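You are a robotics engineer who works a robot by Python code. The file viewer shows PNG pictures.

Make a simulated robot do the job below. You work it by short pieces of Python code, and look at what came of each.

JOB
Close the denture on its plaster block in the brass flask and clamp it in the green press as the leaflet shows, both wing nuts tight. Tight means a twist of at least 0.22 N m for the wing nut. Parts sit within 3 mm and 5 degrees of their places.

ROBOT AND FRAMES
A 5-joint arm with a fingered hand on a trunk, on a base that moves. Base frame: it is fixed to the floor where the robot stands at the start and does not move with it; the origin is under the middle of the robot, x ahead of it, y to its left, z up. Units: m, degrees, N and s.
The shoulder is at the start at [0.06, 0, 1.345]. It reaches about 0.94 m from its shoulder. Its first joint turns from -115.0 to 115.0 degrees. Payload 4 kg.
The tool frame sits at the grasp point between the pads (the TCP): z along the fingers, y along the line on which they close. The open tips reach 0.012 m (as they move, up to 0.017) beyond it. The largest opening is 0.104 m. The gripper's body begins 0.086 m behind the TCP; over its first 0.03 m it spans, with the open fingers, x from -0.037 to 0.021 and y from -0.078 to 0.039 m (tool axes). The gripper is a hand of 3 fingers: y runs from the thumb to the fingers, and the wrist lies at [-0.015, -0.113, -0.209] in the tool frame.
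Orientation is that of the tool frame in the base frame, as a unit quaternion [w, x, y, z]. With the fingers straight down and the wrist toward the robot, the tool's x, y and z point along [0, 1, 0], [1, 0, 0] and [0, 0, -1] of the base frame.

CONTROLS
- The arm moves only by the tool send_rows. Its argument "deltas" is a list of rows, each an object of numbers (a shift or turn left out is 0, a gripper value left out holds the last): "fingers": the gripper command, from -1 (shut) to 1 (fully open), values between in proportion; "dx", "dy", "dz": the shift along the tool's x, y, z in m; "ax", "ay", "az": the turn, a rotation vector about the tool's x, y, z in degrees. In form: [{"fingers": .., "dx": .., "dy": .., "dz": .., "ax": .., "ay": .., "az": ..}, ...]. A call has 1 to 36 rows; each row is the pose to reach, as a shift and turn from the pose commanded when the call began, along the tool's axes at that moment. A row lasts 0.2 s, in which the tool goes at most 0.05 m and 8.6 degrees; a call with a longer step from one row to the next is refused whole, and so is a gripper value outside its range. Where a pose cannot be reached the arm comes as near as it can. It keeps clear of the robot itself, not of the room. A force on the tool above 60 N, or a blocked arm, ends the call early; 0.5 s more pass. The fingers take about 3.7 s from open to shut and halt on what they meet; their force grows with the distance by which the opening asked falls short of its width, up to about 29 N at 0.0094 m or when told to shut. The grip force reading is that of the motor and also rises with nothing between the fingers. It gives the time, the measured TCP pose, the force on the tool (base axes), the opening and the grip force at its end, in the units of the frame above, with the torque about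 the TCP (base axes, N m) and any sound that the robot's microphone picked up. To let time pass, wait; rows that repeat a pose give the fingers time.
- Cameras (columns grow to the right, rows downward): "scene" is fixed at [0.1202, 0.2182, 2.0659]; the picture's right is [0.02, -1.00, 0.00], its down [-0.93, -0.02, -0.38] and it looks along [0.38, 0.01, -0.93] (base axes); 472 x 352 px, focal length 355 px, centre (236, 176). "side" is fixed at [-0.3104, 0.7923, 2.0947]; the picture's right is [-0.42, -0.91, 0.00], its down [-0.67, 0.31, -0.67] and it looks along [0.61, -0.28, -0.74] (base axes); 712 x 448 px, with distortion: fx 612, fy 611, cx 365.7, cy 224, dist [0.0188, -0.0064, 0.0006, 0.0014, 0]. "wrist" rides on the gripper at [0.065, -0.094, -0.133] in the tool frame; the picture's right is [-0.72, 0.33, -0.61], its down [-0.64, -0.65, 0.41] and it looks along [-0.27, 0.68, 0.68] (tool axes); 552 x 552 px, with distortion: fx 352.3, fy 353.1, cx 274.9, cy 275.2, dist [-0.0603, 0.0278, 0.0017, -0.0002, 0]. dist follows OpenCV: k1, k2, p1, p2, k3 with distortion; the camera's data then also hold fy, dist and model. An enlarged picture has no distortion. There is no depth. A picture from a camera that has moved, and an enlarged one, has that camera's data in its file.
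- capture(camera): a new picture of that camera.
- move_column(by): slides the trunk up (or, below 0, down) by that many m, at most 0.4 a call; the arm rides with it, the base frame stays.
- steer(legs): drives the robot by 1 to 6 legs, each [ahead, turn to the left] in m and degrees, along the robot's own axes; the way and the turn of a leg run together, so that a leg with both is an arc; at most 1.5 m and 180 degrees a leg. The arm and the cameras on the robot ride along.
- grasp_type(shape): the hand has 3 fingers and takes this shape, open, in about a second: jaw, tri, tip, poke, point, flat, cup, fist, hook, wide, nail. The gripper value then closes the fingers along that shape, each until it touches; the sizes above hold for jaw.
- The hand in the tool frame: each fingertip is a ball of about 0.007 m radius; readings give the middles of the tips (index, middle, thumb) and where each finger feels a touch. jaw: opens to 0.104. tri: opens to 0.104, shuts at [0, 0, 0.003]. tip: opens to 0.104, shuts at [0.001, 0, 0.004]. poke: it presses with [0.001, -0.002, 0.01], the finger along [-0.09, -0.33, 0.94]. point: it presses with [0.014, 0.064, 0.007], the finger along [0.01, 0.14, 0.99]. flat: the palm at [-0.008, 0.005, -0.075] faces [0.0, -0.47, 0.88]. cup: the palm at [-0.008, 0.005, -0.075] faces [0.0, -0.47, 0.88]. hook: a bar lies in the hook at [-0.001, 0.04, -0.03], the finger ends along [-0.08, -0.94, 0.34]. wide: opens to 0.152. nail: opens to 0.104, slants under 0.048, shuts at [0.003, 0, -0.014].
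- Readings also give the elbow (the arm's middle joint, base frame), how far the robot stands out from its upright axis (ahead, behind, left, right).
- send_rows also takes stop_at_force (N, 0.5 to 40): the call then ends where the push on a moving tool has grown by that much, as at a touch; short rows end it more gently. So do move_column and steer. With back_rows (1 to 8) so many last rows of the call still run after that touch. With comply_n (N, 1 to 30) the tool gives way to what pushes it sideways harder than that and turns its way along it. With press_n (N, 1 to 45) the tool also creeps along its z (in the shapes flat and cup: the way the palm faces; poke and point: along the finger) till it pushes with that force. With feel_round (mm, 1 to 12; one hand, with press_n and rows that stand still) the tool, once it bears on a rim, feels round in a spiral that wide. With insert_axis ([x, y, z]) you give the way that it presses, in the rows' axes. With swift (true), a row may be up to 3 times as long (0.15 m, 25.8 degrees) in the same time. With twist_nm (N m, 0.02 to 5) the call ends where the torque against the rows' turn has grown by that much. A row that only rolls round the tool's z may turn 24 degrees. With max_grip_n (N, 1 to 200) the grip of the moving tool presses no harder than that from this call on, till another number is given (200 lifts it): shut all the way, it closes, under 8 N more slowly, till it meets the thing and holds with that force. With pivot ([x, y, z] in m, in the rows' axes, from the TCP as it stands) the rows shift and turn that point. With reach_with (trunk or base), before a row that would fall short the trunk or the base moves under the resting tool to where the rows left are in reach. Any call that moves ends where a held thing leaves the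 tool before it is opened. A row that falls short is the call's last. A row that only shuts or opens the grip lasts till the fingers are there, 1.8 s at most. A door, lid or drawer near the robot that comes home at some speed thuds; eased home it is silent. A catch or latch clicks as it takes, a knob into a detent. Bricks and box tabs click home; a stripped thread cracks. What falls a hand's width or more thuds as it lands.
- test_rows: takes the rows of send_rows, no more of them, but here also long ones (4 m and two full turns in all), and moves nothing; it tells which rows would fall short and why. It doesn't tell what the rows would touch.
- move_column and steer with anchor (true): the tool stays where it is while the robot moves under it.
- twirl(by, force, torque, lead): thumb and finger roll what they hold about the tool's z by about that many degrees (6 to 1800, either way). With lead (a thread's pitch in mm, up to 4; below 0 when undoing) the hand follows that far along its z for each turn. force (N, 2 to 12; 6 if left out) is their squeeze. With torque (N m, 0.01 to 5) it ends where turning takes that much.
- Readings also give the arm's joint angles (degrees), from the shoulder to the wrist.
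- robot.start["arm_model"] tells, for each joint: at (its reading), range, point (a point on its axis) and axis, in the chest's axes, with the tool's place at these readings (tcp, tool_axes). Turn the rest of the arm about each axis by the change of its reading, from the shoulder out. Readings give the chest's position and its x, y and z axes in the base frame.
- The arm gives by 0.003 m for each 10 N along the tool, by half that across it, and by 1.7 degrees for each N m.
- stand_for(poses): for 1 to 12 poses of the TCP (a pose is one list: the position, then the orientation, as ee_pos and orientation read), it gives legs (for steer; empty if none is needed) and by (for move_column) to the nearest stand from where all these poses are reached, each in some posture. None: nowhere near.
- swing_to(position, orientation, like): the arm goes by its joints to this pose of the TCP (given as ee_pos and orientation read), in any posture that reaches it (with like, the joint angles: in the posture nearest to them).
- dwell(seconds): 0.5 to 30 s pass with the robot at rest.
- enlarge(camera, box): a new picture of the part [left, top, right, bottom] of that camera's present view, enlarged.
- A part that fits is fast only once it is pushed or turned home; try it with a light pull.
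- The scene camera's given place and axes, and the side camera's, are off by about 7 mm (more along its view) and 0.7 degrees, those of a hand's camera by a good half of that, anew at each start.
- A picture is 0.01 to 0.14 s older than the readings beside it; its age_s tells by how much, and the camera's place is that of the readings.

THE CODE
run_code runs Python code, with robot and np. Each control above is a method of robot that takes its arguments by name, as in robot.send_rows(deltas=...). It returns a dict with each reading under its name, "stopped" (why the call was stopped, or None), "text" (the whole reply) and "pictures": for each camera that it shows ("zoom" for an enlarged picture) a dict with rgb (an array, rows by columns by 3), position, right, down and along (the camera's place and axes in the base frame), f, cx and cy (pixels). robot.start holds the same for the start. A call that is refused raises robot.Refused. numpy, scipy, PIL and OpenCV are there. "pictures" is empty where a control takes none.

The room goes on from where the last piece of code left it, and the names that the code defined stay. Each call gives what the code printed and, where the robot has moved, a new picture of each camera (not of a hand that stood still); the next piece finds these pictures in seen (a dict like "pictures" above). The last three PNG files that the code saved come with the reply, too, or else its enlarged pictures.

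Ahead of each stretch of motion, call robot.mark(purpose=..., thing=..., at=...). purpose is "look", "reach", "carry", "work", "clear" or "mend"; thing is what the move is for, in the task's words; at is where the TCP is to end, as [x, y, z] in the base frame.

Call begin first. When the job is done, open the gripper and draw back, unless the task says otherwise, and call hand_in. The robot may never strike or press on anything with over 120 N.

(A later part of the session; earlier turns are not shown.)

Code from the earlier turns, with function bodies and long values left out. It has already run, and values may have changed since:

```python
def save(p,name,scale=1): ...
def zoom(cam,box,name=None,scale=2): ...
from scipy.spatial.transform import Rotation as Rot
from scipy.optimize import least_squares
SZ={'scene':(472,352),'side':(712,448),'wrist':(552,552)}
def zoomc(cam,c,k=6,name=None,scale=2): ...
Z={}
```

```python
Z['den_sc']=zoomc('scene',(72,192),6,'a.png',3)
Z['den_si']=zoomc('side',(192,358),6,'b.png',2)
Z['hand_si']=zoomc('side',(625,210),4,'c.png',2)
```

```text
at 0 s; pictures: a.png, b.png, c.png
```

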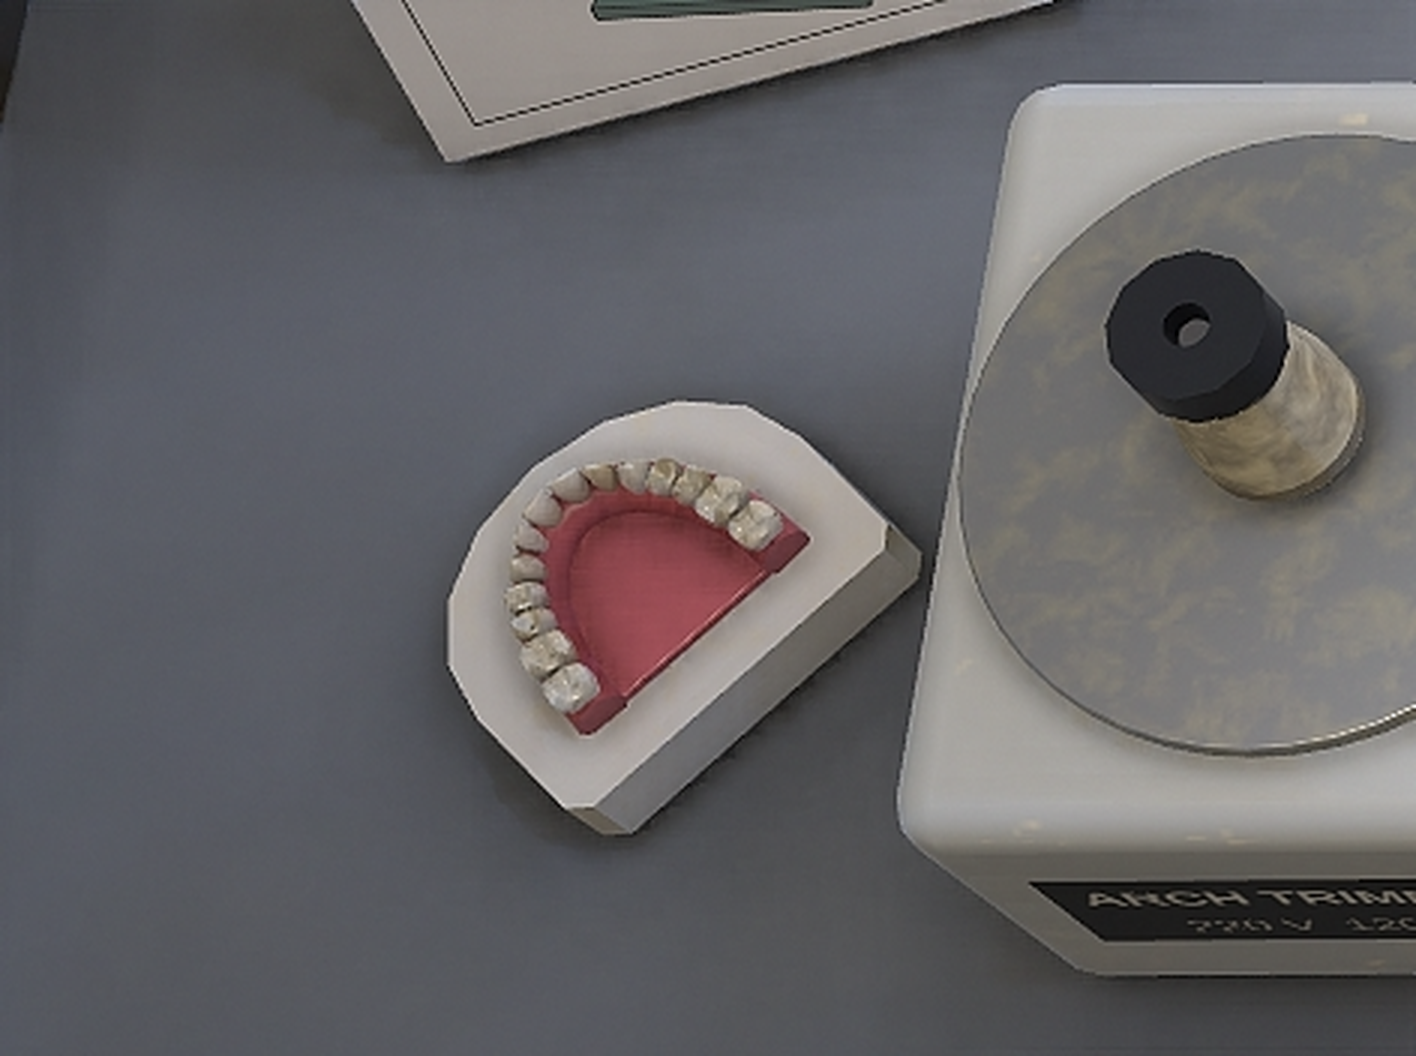

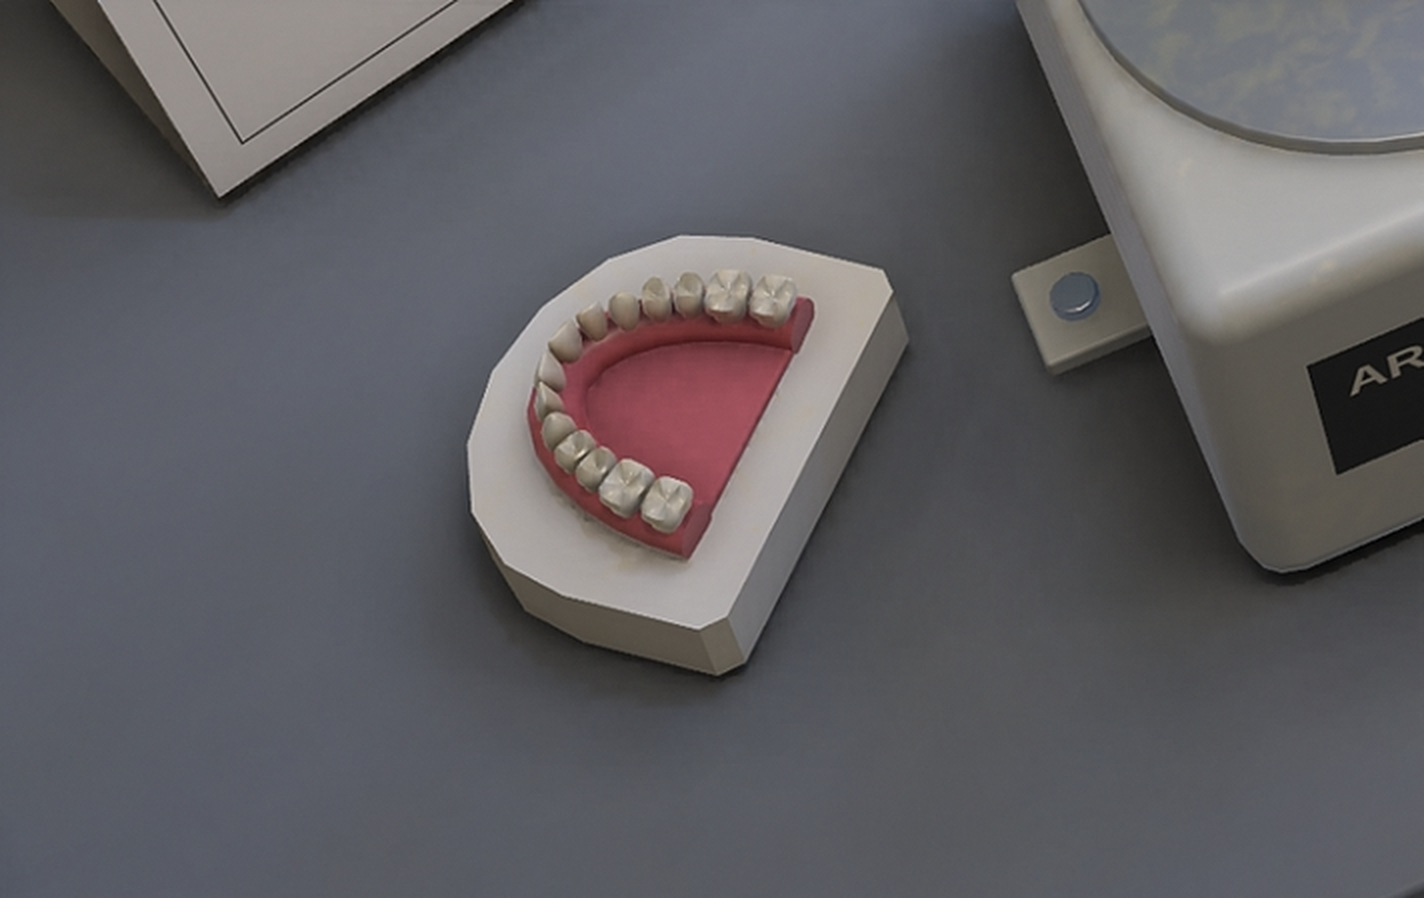

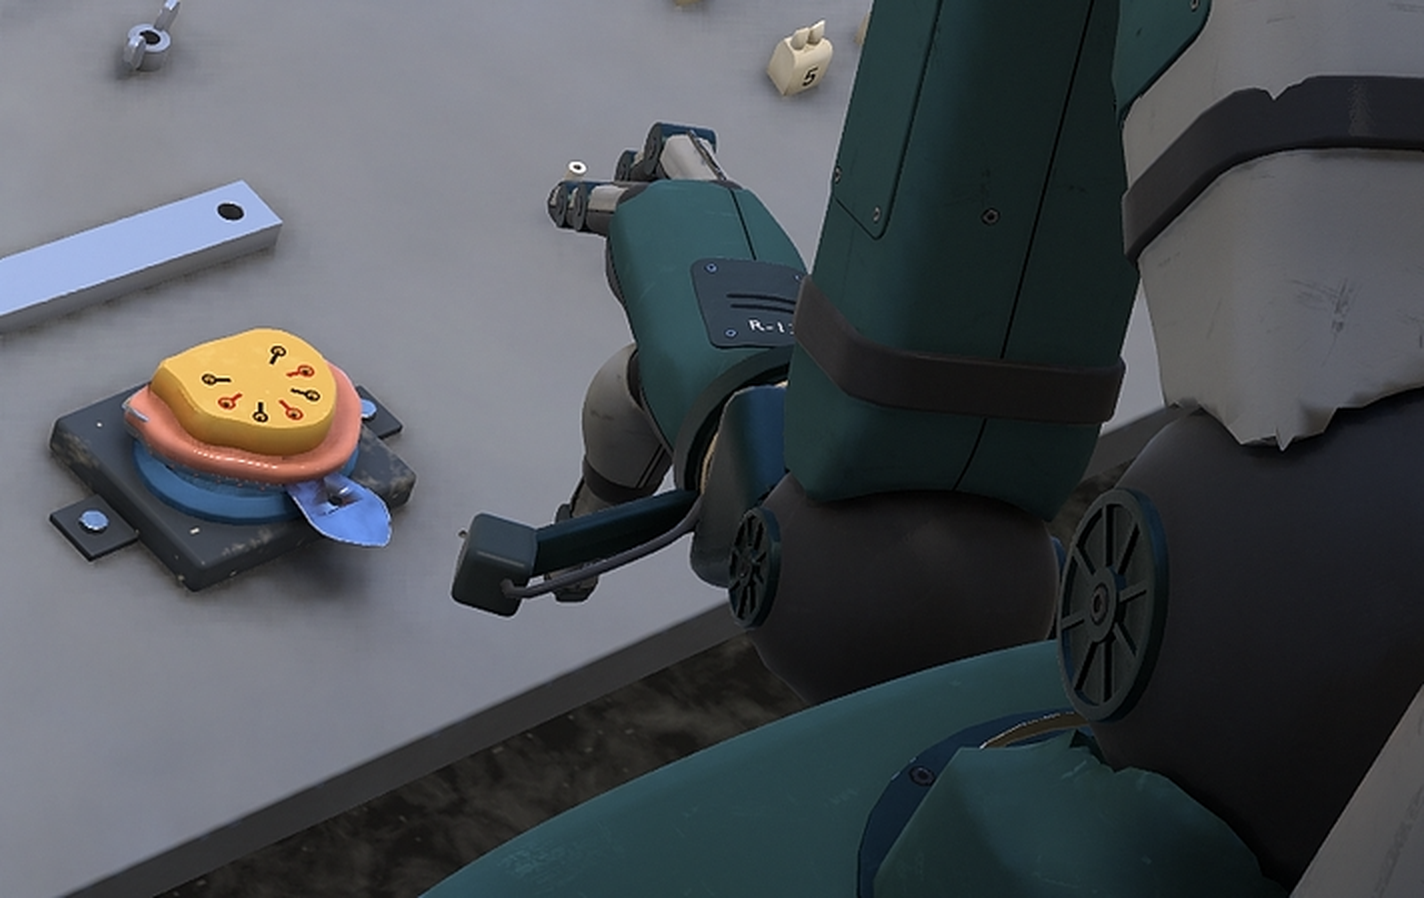

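```python
OBS=[]
def obs(pic,scale,d,sig=0.5):
    for n,uv in d.items(): OBS.append((n,pic,np.array(uv,float)/scale,sig))
obs('press_sc',3,dict(postL=(320.5,361.5),postR=(1141.5,355),boltL=(176.5,534),boltR=(1250,526),s1=(720,407),s2=(577,431),s3=(705,565),s4=(765,579),s5=(647,622),s6=(763,680),s7=(353,330.5),s8=(260,720),s9=(405,551),s10=(1142,682),s11=(850,517),s12=(871,460),s13=(428,745),s14=(971,774)))
obs('press_si',2,dict(postL=(435,327),postR=(1059.5,76),boltL=(280,685),boltR=(1121,332),s1=(658.5,411.5),s2=(557.5,473.5),s3=(724,522.5),s4=(779,513.5),s5=(707.5,581),s6=(827,582.5),s7=(329,477.5),s8=(446,777),s9=(479,611),s10=(1119,462),s11=(815,444),s12=(802,399),s13=(594,738),s14=(1034,579)))
obs('low_sc',3,dict(pinF=(624,266),pinN=(743.5,735),f1=(639,477),f2=(692,499),f3=(773,484),f4=(780,601),f5=(737,640),lo_a=(637,752),lo_b=(593,720),lo_c=(511,384),lo_ab=(624,798),lo_bb=(577,767)))
obs('low_si',2,dict(pinF=(553,243),pinN=(863,505),f1=(626.5,427.5),f2=(677,426.5),f3=(729,394),f4=(791,466.5),f5=(778,504),lo_a=(776,572),lo_b=(728,567),lo_c=(505,373),lo_ab=(766,644),lo_bb=(718,640),postR=(771,749),barL=(1377,299)))
obs('ring_sc',3,dict(holeL=(92,585),holeR=(600,664),ri_a=(125,669),ri_b=(503,728),ri_ab=(141,727),ri_bb=(512,786),leaf2=(722,118),lid_a=(940,651),lid_b=(1320,630),kn_a=(1029,499),kn_b=(1212,488),postL=(861,1010)))
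obs('ring_si',2,dict(holeL=(210.5,683.5),holeR=(678.5,572),ri_a=(304,699),ri_b=(652,617),ri_ab=(306,788),ri_bb=(650,707),leaf2=(506,174),lid_a=(945,457),lid_b=(1238,328),kn_a=(960,311),kn_b=(1101,248),postL=(1178.5,543.5)))
obs('bar_sc',3,dict(drum=(418,107),nut2=(1062,160.5),barL=(362.5,460.5),barR=(981,492.5),jbL=(458,883),jbR=(960,878),h1=(698,792),h2=(696,839),h3=(729,882),h4=(780,900),h5=(826,882),h6=(845,839),h7=(828,791),js1=(551,751),js2=(569,974),bar_a=(302,414),bar_b=(1034,450),bar_c=(1044,543),bar_d=(307,505)))
obs('bar_si',2,dict(drum=(298,241),nut2=(789,125.5),barL=(422.5,521),barR=(900.5,364.5),jbL=(713,789),h1=(871,596),h2=(895,629),h3=(941,648),h4=(988,644),h5=(1012,619),h6=(1003,585),h7=(966,558.5),js1=(720.5,658),js2=(851,804),bar_a=(352,508),bar_b=(918,323),bar_c=(971,380),bar_d=(403,568)))
obs('bar_w',2,dict(drum=(284,85),nut2=(804,352),barL=(168,345),barR=(774,523),jbL=(231,762),jbR=(789,817),h1=(574.5,625),h2=(573,669),h3=(612,714),h4=(668,738),h5=(715,728),h6=(730,693),h7=(709,649),js1=(374.5,630),js2=(384,856),bar_a=(97,290),bar_b=(808,505),bar_c=(825,568),bar_d=(86,360)))
obs('den_sc',3,dict(leaf1=(449,161),leaf1i=(475,125),de_a=(567,808),de_b=(593,806),de_c=(883,552),de_d=(888,524),de_ab=(606,835),de_bb=(632,833),de_cb=(918,579)))
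obs('den_si',2,dict(leaf1=(219,197),leaf1i=(243,143),de_a=(698,628),de_b=(727,616),de_c=(892,291),de_d=(883,269),de_ab=(718,675),de_bb=(746,662),de_cb=(909,340)))
Z['full_sc']=dict(robot.start['pictures']['scene'],cam='scene')
SAMEZ=[['s%d'%i for i in range(1,15)],['postL','postR'],['boltL','boltR','jbL','jbR'],['pinF','pinN'],['f1','f2','f3','f4','f5'],['lo_a','lo_b','lo_c'],
 ['lo_ab','lo_bb','ri_ab','ri_bb','de_ab','de_bb','de_cb'],['holeL','holeR'],['ri_a','ri_b'],['leaf1','leaf2'],['lid_a','lid_b'],['kn_a','kn_b'],['barL','barR','bar_a','bar_b','bar_c','bar_d'],['h%d'%i for i in range(1,8)],['js1','js2'],['de_a','de_b','de_c','de_d']]
CAL={c:np.zeros(6) for c in SZ}
def camRT(p,cal=None):
    cal=CAL if cal is None else cal
    if '_R' not in p:
        M=np.c_[p['right'],p['down'],p['along']]; U,_,V=np.linalg.svd(M); p['_R']=U@V
    c=cal[p['cam']]; R=p['_R']
    return R@Rot.from_rotvec(c[3:]).as_matrix(), np.array(p['position'])+R@c[:3]
def proj(p,X,cal=None):
    R,t=camRT(p,cal); Y=(np.asarray(X)-t)@R
    return np.stack([p['cx']+p['f']*Y[...,0]/Y[...,2],p['cy']+p.get('fy',p['f'])*Y[...,1]/Y[...,2]],-1)
def ray(p,uv):
    R,t=camRT(p); d=R@np.array([(uv[0]-p['cx'])/p['f'],(uv[1]-p['cy'])/p.get('fy',p['f']),1]); return t,d/np.linalg.norm(d)
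def onz(p,uv,z,s=1):
    t,d=ray(p,np.array(uv)/s); return t+d*(z-t[2])/d[2]
def tri(l):
    A=np.zeros((3,3));b=np.zeros(3)
    for p,uv in l:
        t,d=ray(p,uv); M=np.eye(3)-np.outer(d,d); A+=M;b+=M@t
    return np.linalg.solve(A,b)
PT={}
KNOWN={}
def bundle(verbose=True):
    global COV
    names=sorted({o[0] for o in OBS if len({(Z[q[1]]['cam'],tuple(Z[q[1]]['position'])) for q in OBS if q[0]==o[0]})>1 or o[0] in KNOWN})
    idx={n:i for i,n in enumerate(names)}
    X0=np.array([KNOWN[n][0] if n in KNOWN else tri([(Z[o[1]],o[2]) for o in OBS if o[0]==n]) for n in names])
    pics=sorted({o[1] for o in OBS})
    G={k:[o for o in OBS if o[1]==k and o[0] in idx] for k in pics}
    G={k:(np.array([idx[o[0]] for o in v]),np.array([o[2] for o in v]),np.array([o[3] for o in v]),[o[0] for o in v]) for k,v in G.items() if v}
    cams=['scene','side','wrist']
    wp=sorted({tuple(Z[k]['position']) for k in G if Z[k]['cam']=='wrist'}); nw=len(wp)
    sg=np.r_[[.005,.005,.008],[.008]*3,[.005,.005,.008],[.008]*3,[.003,.003,.004],[.005]*3]
    def f(x,det=False):
        cal={c:x[6*i:6*i+6] for i,c in enumerate(cams)}; W=x[18:18+6*nw].reshape(-1,6); X=x[18+6*nw:].reshape(-1,3)
        r=[x[:18]/sg,(W/np.r_[[.0002]*3,[.0012]*3]).ravel()]
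        for k,(ii,uv,s,nn) in G.items():
            c=cal
            if Z[k]['cam']=='wrist': c={'wrist':cal['wrist']+W[wp.index(tuple(Z[k]['position']))]}
            e=proj(Z[k],X[ii],c)-uv; r.append((e/s[:,None]).ravel())
            if det: print(k,'rms %.2f'%np.sqrt((e**2).mean()),[(n,np.round(q,1)) for n,q in zip(nn,e) if np.abs(q).max()>1.2])
        for g in SAMEZ:
            z=np.array([X[idx[n],2] for n in g if n in idx]); 
            if len(z)>1: r.append((z-z.mean())/.0003)
        for n,(v,s) in KNOWN.items():
            if n in idx: r.append((X[idx[n]]-v)/s)
        return np.concatenate(r)
    s=least_squares(f,np.r_[np.concatenate([CAL[c] for c in cams]),np.zeros(6*nw),X0.ravel()],x_scale=0.001,loss='soft_l1',f_scale=2.5)
    for i,c in enumerate(cams): CAL[c]=s.x[6*i:6*i+6]
    COV=np.linalg.inv(s.jac.T@s.jac); sd=np.sqrt(np.diag(COV))
    for n in names: PT[n]=s.x[18+6*nw:].reshape(-1,3)[idx[n]]
    if verbose:
        f(s.x,True); print(CAL); print('W',s.x[18:18+6*nw].reshape(-1,6)); print('sd postL',sd[18+6*nw:].reshape(-1,3)[idx['postL']])
bundle()
for n in PT: print(n,PT[n])
```

```text
bar_sc rms 0.18 []
bar_si rms 0.18 []
bar_w rms 0.24 []
den_sc rms 0.29 []
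den_si rms 0.19 []
low_sc rms 0.23 []
low_si rms 0.17 []
press_sc rms 0.11 []
press_si rms 0.10 []
ring_sc rms 0.31 []
ring_si rms 0.25 []
{'scene': array([ 0.0016,  0.0009,  0.005 ,  0.0084, -0.0037, -0.0066]), 'side': array([-0.0023,  0.0023, -0.0022,  0.0076,  0.0045, -0.002 ]), 'wrist': array([ 0.0009, -0.0009,  0.0006, -0.0014,  0.0017, -0.0019])}
W [[ 0.     -0.      0.     -0.0001  0.0001 -0.0001]]
sd postL [0.0036 0.003  0.0037]
barL [ 0.6733 -0.1738  0.8164]
barR [ 0.6693 -0.3297  0.8164]
bar_a [ 0.6857 -0.1595  0.8162]
bar_b [ 0.6814 -0.3445  0.8165]
bar_c [ 0.6559 -0.3438  0.8163]
bar_d [ 0.6606 -0.1585  0.8165]
boltL [0.5293 0.2875 0.8111]
boltR [0.5379 0.0674 0.8112]
de_a [0.496  0.8559 0.8228]
de_ab [0.4962 0.8559 0.8043]
de_b [0.4963 0.8503 0.8229]
de_bb [0.4966 0.8503 0.8044]
de_c [0.553  0.8025 0.8231]
de_cb [0.5534 0.8026 0.8043]
de_d [0.5589 0.8028 0.823 ]
drum [ 0.7635 -0.1898  0.8382]
f1 [0.7191 0.0135 0.8086]
f2 [0.7142 0.0021 0.8086]
f3 [ 0.7184 -0.0154  0.8086]
f4 [ 0.6906 -0.0159  0.8087]
f5 [ 0.6811 -0.0064  0.8087]
h1 [ 0.5721 -0.2352  0.854 ]
h2 [ 0.5598 -0.2334  0.8539]
h3 [ 0.5492 -0.2401  0.8539]
h4 [ 0.5452 -0.2517  0.854 ]
h5 [ 0.55   -0.2633  0.854 ]
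h6 [ 0.561  -0.2691  0.854 ]
h7 [ 0.5731 -0.2665  0.854 ]
holeL [0.6567 0.4261 0.8153]
holeR [0.6419 0.3173 0.8154]
jbL [ 0.5621 -0.1891  0.8111]
jbR [ 0.5669 -0.3137  0.8111]
js1 [ 0.5941 -0.2126  0.8203]
js2 [ 0.5363 -0.2113  0.8204]
kn_a [0.6781 0.2278 0.8255]
kn_b [0.6818 0.189  0.8255]
leaf1 [0.6434 0.9206 0.8068]
leaf1i [0.6491 0.9129 0.8136]
leaf2 [0.7769 0.2982 0.807 ]
lid_a [0.6485 0.246  0.8132]
lid_b [0.6554 0.1656 0.8132]
lo_a [0.6456 0.0191 0.8298]
lo_ab [0.6457 0.0181 0.8043]
lo_b [0.6523 0.0282 0.8297]
lo_bb [0.6521 0.0278 0.8042]
lo_c [0.7304 0.0436 0.8297]
nut2 [ 0.7652 -0.3641  0.8149]
pinF [0.7497 0.0213 0.8479]
pinN [0.6422 0.     0.8479]
postL [0.5308 0.2559 0.9148]
postR [0.5367 0.0999 0.9148]
ri_a [0.6301 0.4145 0.8337]
ri_ab [0.629  0.4151 0.804 ]
ri_b [0.6191 0.3351 0.8337]
ri_bb [0.6178 0.3357 0.804 ]
s1 [0.5586 0.1767 0.8159]
s10 [0.5025 0.0906 0.8159]
s11 [0.5356 0.1497 0.8159]
s12 [0.5482 0.1456 0.8159]
s13 [0.4848 0.2344 0.8159]
s14 [0.4822 0.1251 0.8159]
s2 [0.5525 0.206  0.8159]
s3 [0.5246 0.1793 0.8159]
s4 [0.5218 0.1669 0.8159]
s5 [0.512  0.1908 0.8159]
s6 [0.5005 0.1671 0.8159]
s7 [0.573  0.2528 0.8158]
s8 [0.489  0.2684 0.8159]
s9 [0.5257 0.2404 0.8159]
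at 0 s; pictures: none, as the robot has not moved
```

```python
def poly(pic,pts,z,s=3): return np.array([onz(Z[pic],p,z,s) for p in pts])
def local(P,a,b):
    # frame: origin mid of flat side a-b ; u along flat, v toward the round front
    o=(P[a]+P[b])/2; u=P[b]-P[a]; u/=np.linalg.norm(u); v=np.cross([0,0,1],u)
    if (P.mean(0)-o)@v<0: v=-v
    print('origin',o,'front dir deg',np.degrees(np.arctan2(v[1],v[0]))); return o,u,v
def show(P,fr): print(np.round(np.c_[(P-fr[0])@fr[1],(P-fr[0])@fr[2]]*1000,1).tolist())
P=poly('low_sc',[(593,720),(511,384),(535,347),(678,325),(756,329),(831,364),(891,421),(928,496),(932,574),(908,648),(856,703),(780,731),(637,752)],.8297); fr=local(P,0,1); show(P,fr); show(np.array([PT['pinF'],PT['pinN']]),fr)
show(poly('low_sc',[(613,708),(536,390),(552,366),(682,346),(749,349),(815,380),(868,431),(901,497),(904,566),(883,632),(838,681),(772,706),(640,728)],.8297),fr)
print('press');P=poly('press_sc',[(498,297),(922,294),(980,349),(986,518),(970,607),(912,684),(824,735),(718,754),(612,737),(523,686),(462,612),(440,521),(441,353)],.8200); fr=local(P,0,1); show(P,fr);show(np.array([PT['postL'],PT['postR']]),fr)
show(poly('press_sc',[(516,337),(905,334),(946,374),(475,377)],.8159),fr)
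show(poly('press_sc',[(510,319),(910,316),(957,360),(466,363),(718,733)],.8200),fr)
print('ring');P=poly('ring_sc',[(125,669),(503,728),(549,699),(577,565),(574,492),(538,427),(475,378),(393,351),(305,350),(224,378),(163,428),(128,494),(96,629)],.8337); fr=local(P,0,1); show(P,fr);show(np.array([PT['holeL'],PT['holeR']]),fr)
print('lid');P=poly('ring_sc',[(940,651),(1320,630),(1353,592),(1341,468),(1314,398),(1266,342),(1192,308),(1107,297),(1022,317),(953,358),(909,419),(896,492),(903,618)],.8132); fr=local(P,0,1); show(P,fr);show(poly('ring_sc',[(1029,499),(1212,488),(1205,394),(1023,404)],.8255),fr)
print('den');P=poly('den_si',[(727,616),(892,291),(883,269),(751,238),(680,236),(611,259),(544,306),(492,372),(467,443),(471,511),(503,565),(563,595),(698,628)],.8229,2); fr=local(P,0,1); show(P,fr)
T=[tri([(Z['den_sc'],np.array(a)/3),(Z['den_si'],np.array(b)/2)]) for a,b in [((569,686),(667,499)),((545,654),(627,484)),((755,522),(773,295)),((719,497),(729,290)),((584,735),(688,560)),((809,539),(815,320)),((622,698),(711,509)),((522,596),(574,448))]]
print(np.array(T)); show(np.array(T),fr)
print('rim',[tri([(Z['press_sc'],np.array(a)/3),(Z['press_si'],np.array(b)/2)]) for a,b in [((718,752),(746,660)),((612,735),(645,656)),((910,316),(768,281)),((905,330),(769,295))]])
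print('shoulder',tri([(Z['press_sc'],np.array((323,405))/3),(Z['press_si'],np.array((429,402))/2)]))
fs=Z['full_sc']; Z['full_si']=dict(robot.start['pictures']['side'],cam='side')
for n,a,b in [('leafA top L',(17,101),(174,465)),('leafA top R',(141,70),(481,299)),('leafB top L',(214,71),(661,243)),('leafB top R',(333,62),(906,151)),('leafC top L',(345,62),(932,143)),('leafC top R',(467,66),(1162,82)),('trim top',(99,181),(490,590)),('trim c',(84,208),(462,680)),('trim c2',(123,209),(572,632)),('trim c3',(90,167),(424,593)),('trim c4',(127,167),(531,557)),('nut1',(306,212),(1017,497)),('table corner',(18,236),(268,893)),('tableback',(42,97),(165,492)),('leg',(291,258),(979,780))]:
    print(n,tri([(fs,np.array(a)),(Z['full_si'],np.array(b)/2)]))
for uv in [(220,145),(325,136),(330,137),(436,139),(164,143),(200,236),(350,234)]: print(uv,onz(fs,uv,.804))
for uv in [(100,265),(84,350)]: print('wall floor',uv,onz(fs,uv,0))
```

```text
origin [0.6913 0.0358 0.8297] front dir deg -78.86196087981716
[[-39.6, -0.0], [39.6, -0.0], [47.4, 7.0], [47.5, 38.4], [43.8, 54.7], [33.0, 68.6], [17.8, 78.0], [-0.7, 81.6], [-18.5, 78.0], [-34.3, 68.9], [-44.8, 55.2], [-48.4, 38.0], [-48.2, 7.4]]
[[54.4, 25.5], [-55.2, 25.6]]
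[[-37.6, 4.7], [37.3, 5.0], [42.3, 9.6], [42.4, 38.1], [39.4, 52.1], [29.9, 64.3], [16.3, 72.6], [0.0, 75.9], [-15.8, 72.6], [-29.9, 64.6], [-39.3, 52.6], [-42.6, 37.7], [-43.0, 9.3]]
press
origin [0.5815 0.1793 0.82  ] front dir deg -177.8214493836698
[[-43.8, 0.0], [43.8, -0.0], [55.3, 12.1], [55.1, 48.7], [51.1, 67.6], [38.8, 83.7], [20.8, 94.2], [-0.6, 98.0], [-21.8, 94.3], [-39.6, 83.5], [-51.7, 67.8], [-56.1, 48.5], [-55.6, 12.2]]
[[-78.5, 47.8], [77.6, 47.8]]
[[-40.1, 7.3], [40.3, 7.3], [48.4, 16.1], [-48.7, 16.0]]
[[-41.4, 4.8], [41.1, 4.8], [50.5, 14.5], [-50.5, 14.4], [-0.5, 93.6]]
ring
origin [0.6247 0.3749 0.8337] front dir deg -7.777165413606145
[[-40.1, -0.0], [40.1, -0.0], [48.2, 8.0], [48.1, 38.7], [44.3, 55.1], [33.9, 68.6], [18.6, 77.6], [0.1, 81.0], [-18.3, 78.1], [-33.9, 68.8], [-44.1, 55.3], [-48.1, 39.1], [-48.0, 7.8]]
[[-55.1, 24.8], [54.7, 24.8]]
lid
origin [0.6517 0.2056 0.8132] front dir deg 5.178367599552541
[[-40.3, 0.0], [40.3, 0.0], [48.0, 8.3], [47.8, 37.3], [43.3, 54.2], [34.0, 68.1], [18.7, 77.2], [0.5, 81.0], [-18.2, 77.3], [-33.7, 68.4], [-43.9, 54.4], [-47.6, 37.4], [-47.7, 8.1]]
[[-19.7, 28.5], [19.1, 28.8], [19.2, 50.8], [-19.7, 50.8]]
den
origin [0.5248 0.8264 0.8229] front dir deg 50.120662211486405
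[[-37.2, -0.0], [37.2, -0.0], [41.4, 3.9], [41.2, 32.4], [38.0, 46.3], [29.5, 57.2], [16.2, 65.1], [-0.0, 68.2], [-15.8, 65.6], [-29.2, 57.9], [-38.3, 46.5], [-41.2, 32.4], [-41.0, 4.2]]
[[0.5175 0.8539 0.836 ]
 [0.524  0.8601 0.8361]
 [0.5538 0.8239 0.8354]
 [0.5583 0.8317 0.8364]
 [0.5105 0.8542 0.8247]
 [0.5548 0.8185 0.8216]
 [0.5181 0.8473 0.8267]
 [0.5362 0.8675 0.836 ]]
[[-23.2, 16.4], [-22.2, 25.4], [23.9, 16.7], [22.4, 25.6], [-28.8, 12.2], [28.1, 13.2], [-18.5, 11.7], [-17.6, 38.9]]
rim [array([0.498 , 0.1793, 0.792 ]), array([0.4998, 0.2027, 0.8023]), array([0.5777, 0.1381, 0.8217]), array([0.5753, 0.139 , 0.8198])]
shoulder [0.5304 0.2558 0.8906]
leafA top L [0.7878 0.9695 1.0647]
leafA top R [0.9242 0.5708 1.0652]
leafB top L [0.9237 0.3176 1.0723]
leafB top R [ 0.9759 -0.095   1.0712]
leafC top L [ 0.9707 -0.1348  1.0776]
leafC top R [ 0.9678 -0.5547  1.0758]
trim top [0.5507 0.6891 0.9599]
trim c [0.4752 0.7474 0.9116]
trim c2 [0.4756 0.6138 0.9201]
trim c3 [0.6266 0.7567 0.8992]
trim c4 [0.6298 0.6236 0.8959]
nut1 [ 0.5064 -0.0253  0.8195]
table corner [0.3923 1.0142 0.7923]
tableback [0.9351 1.0162 0.8819]
leg [ 0.478  -0.0868  0.013 ]
(220, 145) [0.7792 0.3016 0.804 ]
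(325, 136) [ 0.8327 -0.1188  0.804 ]
(330, 137) [ 0.8288 -0.1385  0.804 ]
(436, 139) [ 0.8325 -0.5624  0.804 ]
(164, 143) [0.7814 0.5255 0.804 ]
(200, 236) [0.4106 0.3556 0.804 ]
(350, 234) [ 0.4343 -0.182   0.804 ]
wall floor (100, 265) [0.4113 1.0019 0.    ]
wall floor (84, 350) [-0.0245  1.0077  0.    ]
at 0 s; pictures: none, as the robot has not moved
```

```python
Z['rob_sc']=zoomc('scene',(330,290),2.0,'a.png',3)
Z['rob_si']=zoomc('side',(590,330),1.8,'b.png',2)
Z['und_sc']=zoomc('scene',(110,290),2.0,'c.png',2)
```

```text
at 0 s; pictures: a.png, b.png, c.png
```

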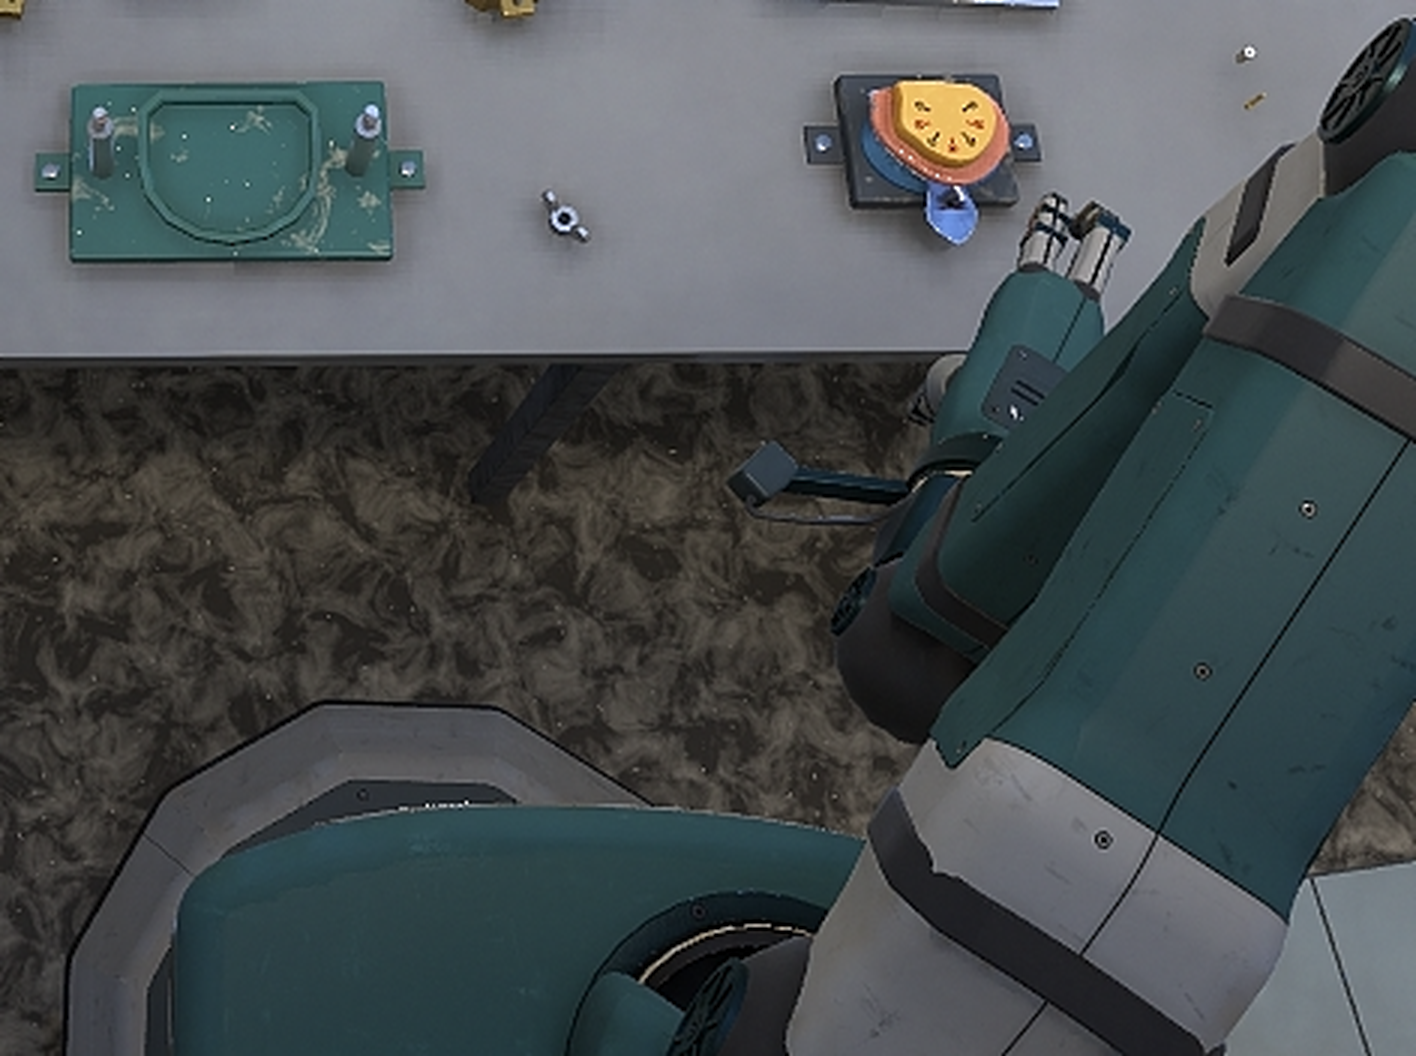

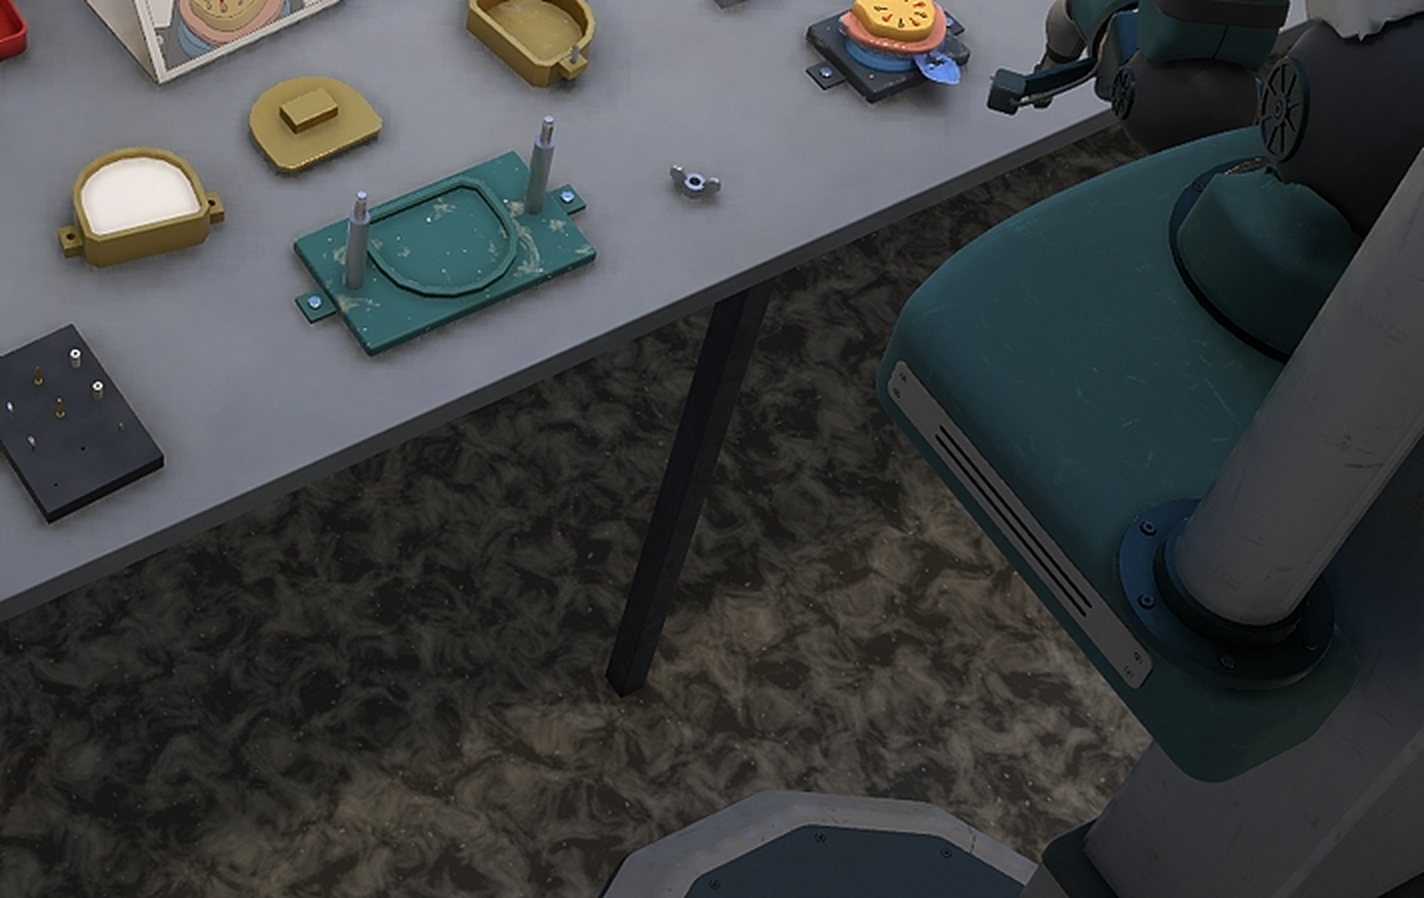

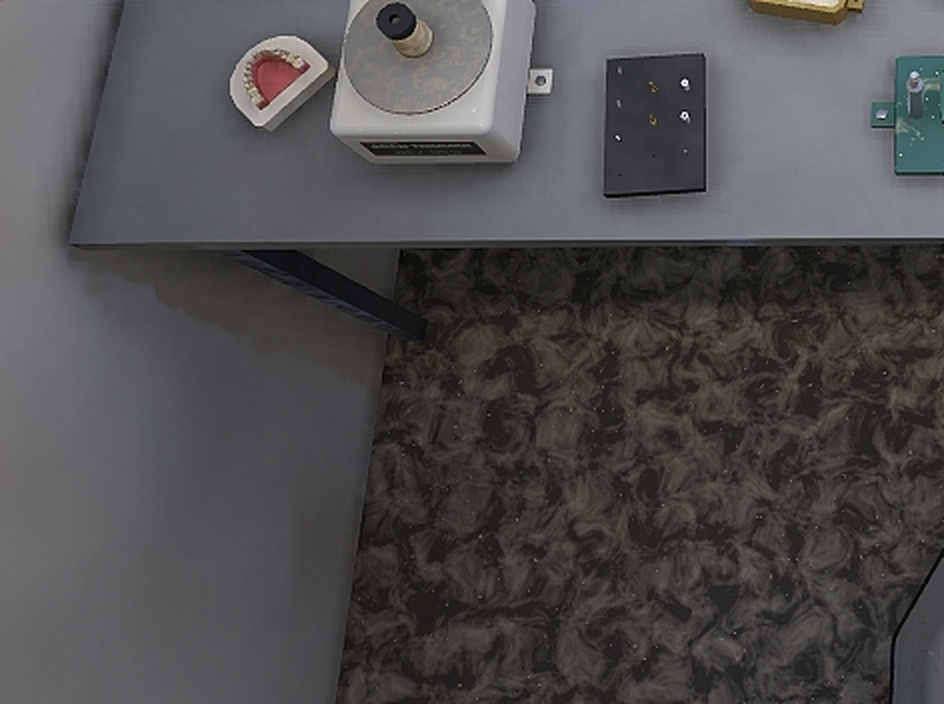

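```python
am=robot.start['arm_model']
Rz=lambda d:Rot.from_euler('z',d,degrees=True).as_matrix()
Ry=lambda d:Rot.from_euler('y',d,degrees=True).as_matrix()
Rx=lambda d:Rot.from_euler('x',d,degrees=True).as_matrix()
def ortho(M): U,_,V=np.linalg.svd(M); return U@V
q=am['at']; Rt=ortho(np.array(am['tool_axes']).T)
R0=(Rz(-q[0])@Ry(q[1]+q[3]+q[5])@Rz(q[6])).T@Rt
WV=Rt.T@(np.array(am['tcp'])-np.array(am['point'][5])); AT=R0.T@[0,0,1]
L1=np.linalg.norm(np.subtract(am['point'][3],am['point'][1])); L2=np.linalg.norm(np.subtract(am['point'][5],am['point'][3]))
print(R0,WV,AT,L1,L2)
def q2R(o): return Rot.from_quat([o[1],o[2],o[3],o[0]]).as_matrix()
def R2q(R): x,y,z,w=Rot.from_matrix(R).as_quat(); return [float(w),float(x),float(y),float(z)]
class S: pass
def upd(r):
    S.r=r; S.p=np.array(r['ee_pos']); S.R=q2R(r['orientation']); S.c=np.array(r['chest position']); ax=np.array(r['chest axes']); S.h=np.degrees(np.arctan2(ax[0][1],ax[0][0]))
    S.sh=S.c+Rz(S.h)@[.06,0,0]; S.q=np.array(r['joint angles']); S.F=np.array(r['wrist_force']); S.T=np.array(r['torque']); S.tips=np.array(r['fingertips']); S.w=r['width']
    return r
upd(robot.start)
def Rof(al,Sg,ph): return Rz(al)@Ry(Sg)@Rz(ph)@R0
def pose(p,Sg,ph,sh=None):
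    sh=S.sh if sh is None else sh
    d=np.asarray(p)[:2]-sh[:2]; lat=(Rof(0,Sg,ph)@WV)[1]
    al=np.degrees(np.arctan2(d[1],d[0])-np.arcsin(lat/np.linalg.norm(d)))
    return Rof(al,Sg,ph)
wrap=lambda a:(a+180)%360-180
def params(p,R,sh=None):
    sh=S.sh if sh is None else sh
    W=p-R@WV; al=np.degrees(np.arctan2(W[1]-sh[1],W[0]-sh[0])); a=Rz(-al)@R@AT
    Sg=np.degrees(np.arctan2(a[0],a[2]))%360; M=(Rz(al)@Ry(Sg)).T@R@R0.T
    return al,Sg,np.degrees(np.arctan2(M[1,0]-M[0,1],M[0,0]+M[1,1])),np.degrees(np.arcsin(a[1]))
def joints(p,R,sh=None,h=None):
    sh=S.sh if sh is None else sh; h=S.h if h is None else h
    al,Sg,ph,off=params(p,R,sh); W=p-R@WV-sh; D=np.linalg.norm(W)
    c=(D*D-L1*L1-L2*L2)/(2*L1*L2)
    if abs(c)>1: return np.array([wrap(h-al),np.nan,np.nan,np.nan,ph,D])
    j4=np.arccos(c); j2=np.arctan2(np.hypot(W[0],W[1]),W[2])-np.arctan2(L2*np.sin(j4),L1+L2*np.cos(j4))
    j2,j4=np.degrees([j2,j4]); return np.array([wrap(h-al),j2,j4,Sg-j2-j4,ph,D])
RD=np.array([[0,1,0],[1,0,0],[0,0,-1.]]).T
def Rgrasp(yaw,tilt=0,pitch=0): return Rz(yaw)@RD@Ry(tilt)@Rx(pitch)
def need(p,R,flip=False):
    a=R@AT; al=np.degrees(np.arctan2(a[1],a[0]))+(180 if flip else 0); return p-R@WV,wrap(al)
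def sh_at(p,R,flip,x,z=None):
    W,al=need(p,R,flip); return np.array([x,W[1]-(W[0]-x)*np.tan(np.radians(al)),S.sh[2] if z is None else z])
print(params(S.p,S.R),joints(S.p,S.R),S.q)
# part frames: origin mid of flat side at the bottom, x toward the round front
def frame(o,deg): T=np.eye(4); T[:3,:3]=Rz(deg); T[:3,3]=o; return T
def TT(p,R): T=np.eye(4); T[:3,:3]=R; T[:3,3]=p; return T
ZT=.804
T_low=frame([.6912,.0356,ZT],-78.8); T_seat=frame([.5737,.1794,.816],-177.83)
for tilt in (13,-13):
  G=TT([.039,0,.026],Rgrasp(16,tilt))
  for T,fl,x in ((T_low,False,.19),(T_seat,True,.11)):
    A=T@G; sh=sh_at(A[:3,3],A[:3,:3],fl,x,1.245); print(tilt,need(A[:3,3],A[:3,:3],fl),sh,joints(A[:3,3],A[:3,:3],sh,62 if not fl else 90))
print(robot.test_rows(deltas=[dict(az=1)])['text']);print(robot.test_rows(deltas=[dict(az=3)])['text']);print(robot.test_rows(deltas=[dict(az=8)])['text'])
```

```text
[[ 0.0001 -0.7987  0.6017]
 [ 1.      0.0001 -0.    ]
 [-0.      0.6017  0.7987]] [0.0151 0.1135 0.2092] [-0.      0.6017  0.7987] 0.3413574519473685 0.3565587889815647
(np.float64(-32.64081507850055), np.float64(114.4210477564414), np.float64(2.487906315526969), np.float64(0.15076496126681874)) [ 32.6408  65.2527 133.4834 -84.315    2.4879   0.2759] [ 32.5  59.    0.  146.1   0.  -90.6   2.5]
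13 (array([0.592 , 0.0701, 1.0304]), np.float64(-46.179592170666695)) [0.19   0.4889 1.245 ] [108.1796  82.1055  55.0577   3.9359  20.9927   0.6189]
13 (array([0.6233, 0.272 , 1.0424]), np.float64(34.790407829333276)) [ 0.11   -0.0846  1.245 ] [  55.2096   87.801    39.419    91.681  -159.0073    0.657 ]
-13 (array([0.6757, 0.1131, 1.0372]), np.float64(-79.42856127163734)) [0.19   2.7154 1.245 ] [141.4286      nan      nan      nan -20.9877   2.6554]
-13 (array([0.6527, 0.1826, 1.0492]), np.float64(1.5414387283626638)) [0.11  0.168 1.245] [ 88.4586  74.7527  68.4622  75.688  159.0123   0.5771]
every row is in reach
fingertips at the last pose, as now bent (base frame): [[0.447, -0.223, 1.047], [0.439, -0.238, 1.046], [0.36, -0.168, 0.992]]
every row is in reach
fingertips at the last pose, as now bent (base frame): [[0.446, -0.225, 1.047], [0.437, -0.239, 1.046], [0.361, -0.166, 0.992]]
would fall short: row 1 (row 1: joint 3 at its end (1 is at the shoulder); short by 0.001 m and 7.0 degrees; no clear posture reaches the last pose from here; it does with the tool turned by [19.0, 23.0, 3.0] degrees about the base axes; with reach_with the robot looks for a place from which the rows are in reach)
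fingertips at the last pose, as now bent (base frame): [[0.443, -0.229, 1.047], [0.433, -0.243, 1.045], [0.364, -0.162, 0.992]]
at 0 s; pictures: scene, wrist, side
```

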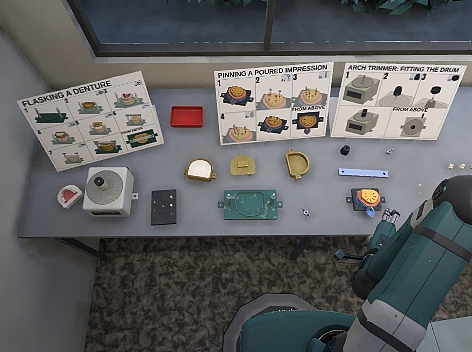

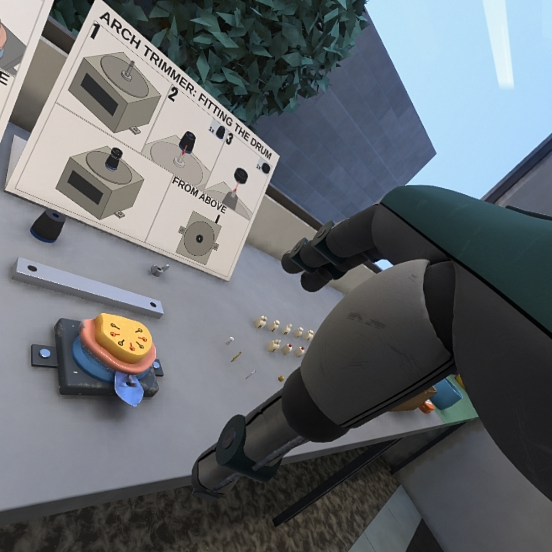

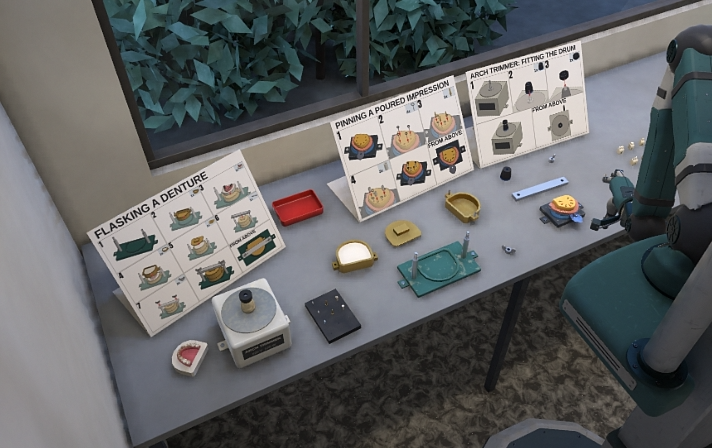

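```python
for uv in [(607,682),(623,697),(645,688)]: print('leg',onz(Z['rob_si'],uv,0,2))
for uv in [(320,702),(497,707),(160,797),(68,955)]: print('base',onz(Z['rob_sc'],uv,0.1,3),onz(Z['rob_sc'],uv,0.3,3))
for uv in [(180,900),(500,805),(178,1040)]: print('chest',onz(Z['rob_sc'],uv,1.22,3))
_j=joints
def joints(*a,**k): return _j(*a,**k)+[0,-6.27,12.3,-6.03,0,0]
from scipy.interpolate import PchipInterpolator
fcmd=lambda w:float(np.clip(2*w/.104-1,-1,1))
S.cp=S.p.copy(); S.cR=S.R.copy()
def rows_from(poses,p0,R0_,fing=None):
    out=[]
    for i,(p,R) in enumerate(poses):
        d=R0_.T@(p-p0); a=Rot.from_matrix(R0_.T@R).as_rotvec(degrees=True)
        row=dict(zip(['dx','dy','dz','ax','ay','az'],[float(v) for v in np.r_[d,a]]))
        if fing is not None and fing[i] is not None: row['fingers']=float(fing[i])
        out.append(row)
    return out
def plan(wps,v=.04,w=7.5,ramp=3):
    # wps: (p,S,phi); smooth path on the arm's reachable set, from the commanded pose
    al,Sg,ph,off=params(S.cp,S.cR)
    K=np.array([np.r_[S.cp,Sg,ph]]+[np.r_[a,b,c] for a,b,c in wps])
    def cost(A):
        Rs=Rot.from_matrix([pose(k[:3],k[3],k[4]) for k in A])
        return np.maximum(np.linalg.norm(np.diff(A[:,:3],axis=0),axis=1)/v,np.degrees((Rs[:-1].inv()*Rs[1:]).magnitude())/w)+1e-9
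    t=np.r_[0,np.cumsum(cost(K))]; f=PchipInterpolator(t,K); tt=np.linspace(0,t[-1],400); c=np.r_[0,np.cumsum(cost(f(tt)))]
    n=1
    while True:
        st=np.minimum(1,np.minimum(np.arange(1,n+1),np.arange(n,0,-1))/ramp)
        if st.sum()>=c[-1]: break
        n+=1
    A=f(np.interp(np.cumsum(st)/st.sum()*c[-1],c,tt))
    return [(k[:3],pose(k[:3],k[3],k[4])) for k in A]
def brief(r):
    al,Sg,ph,off=params(S.p,S.R)
    print('t',r['time'],'stop',r['stopped'],'p',S.p,'al,S,ph,off',np.round([al,Sg,ph,off],2),'F',S.F,'T',S.T,'w',S.w,'gf',r['grasp_force'])
    print('   cmd-meas mm',np.round((S.cp-S.p)*1000,1),'deg',np.round(Rot.from_matrix(S.cR@S.R.T).as_rotvec(degrees=True),2),'sh',S.sh,'h %.1f'%S.h,'q',S.q[[0,1,3,5,6]])
    print('   tips',S.tips.tolist(),[l for l in r['text'].split('\n') if l.split(':')[0] not in ('time','ee_pos','orientation','wrist_force','torque','width','grasp_force','shape','fingertips','joint angles','elbow','trunk travel left (down, up)','robot x, y, heading','stands out','chest position','chest axes')])
def sync(): S.cp=S.p.copy(); S.cR=S.R.copy()
def run(poses,fing=None,quiet=False,**kw):
    if fing is not None and np.isscalar(fing): fing=[fing]*len(poses)
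    for i in range(0,len(poses),36):
        ch=poses[i:i+36]
        r=upd(robot.send_rows(deltas=rows_from(ch,S.cp,S.cR,None if fing is None else fing[i:i+36]),**kw))
        S.cp,S.cR=ch[-1][0].copy(),ch[-1][1].copy()
        if not quiet or r['stopped']: brief(r)
        if r['stopped'] or 'press_n' in kw or 'comply_n' in kw: sync()
        if r['stopped']: break
    return r
def test(poses):
    J=np.array([joints(p,R) for p,R in poses]); print(len(poses),'rows; joints min',J.min(0),'max',J.max(0))
    k=max(1,int(np.ceil(len(poses)/36))); print(robot.test_rows(deltas=rows_from(poses[::-1][::k][::-1],S.cp,S.cR))['text'])
def mark(pu,th,at): robot.mark(purpose=pu,thing=th,at=[float(x) for x in at])
def arc(st,d,a):
    x,y,h=st; c=d*np.sinc(a/360); m=np.radians(h+a/2); return np.array([x+c*np.cos(m),y+c*np.sin(m),h+a])
def base(): return np.array([S.c[0],S.c[1],S.h])
def shof(b): return np.array([b[0]+.06*np.cos(np.radians(b[2])),b[1]+.06*np.sin(np.radians(b[2])),S.sh[2]])
def after(legs):
    b=base()
    for l in legs: b=arc(b,*l)
    return b,Rz(b[2]-S.h)@(S.p-S.c)+[b[0],b[1],S.c[2]]
def drive(legs,**kw):
    E=np.linalg.inv(TT(S.p,S.R))@TT(S.cp,S.cR); b,_=after(legs)
    r=upd(robot.steer(legs=[[float(a),float(c)] for a,c in legs],**kw)); A=TT(S.p,S.R)@E; S.cp,S.cR=A[:3,3].copy(),A[:3,:3].copy()
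    brief(r); print('   base',base(),'planned',b); return r
P=plan([(S.sh*[1,1,0]+Rz(-104)@[.45,0,1.12],139,21)]); test(P); print(P[-1][0],joints(*P[-1]))
b,_=after([[0,80],[.468,-20]]); print(b,shof(b))
```

```text
leg [ 0.496  -0.0809  0.    ]
leg [ 0.4747 -0.0867  0.    ]
leg [ 0.4736 -0.1129  0.    ]
base [0.2801 0.0688 0.1   ] [0.2639 0.0839 0.3   ]
base [ 0.2807 -0.0861  0.1   ] [ 0.2645 -0.0552  0.3   ]
base [0.1978 0.2068 0.1   ] [0.19   0.2078 0.3   ]
base [0.0711 0.2805 0.1   ] [0.0762 0.274  0.3   ]
chest [0.1193 0.2041 1.22  ]
chest [0.1552 0.0868 1.22  ]
chest [0.0735 0.2037 1.22  ]
16 rows; joints min [ 34.1672  23.4192 138.3471 -90.3817   2.9352   0.1997] max [107.4028  58.4143 159.1422 -22.8984  21.       0.3169]
would fall short: row 1, 2, 3, 4, 5, 6, 7, 8, 9, 10, 11, 12, 13, 14, 15, 16 (row 1: joint 3 at its end (1 is at the shoulder); short by 0.005 m and 1.0 degrees; another posture of the arm reaches the last pose; with reach_with the robot looks for a place from which the rows are in reach)
fingertips at the last pose, as now bent (base frame): [[-0.077, -0.487, 1.121], [-0.091, -0.479, 1.116], [-0.017, -0.387, 1.116]]
[-0.0496 -0.4365  1.12  ] [107.4028  23.5513 138.3471 -22.8984  21.       0.3169]
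[ 0.1586  0.4376 60.    ] [0.1886 0.4896 1.3449]
at 0 s; pictures: scene, wrist, side
```

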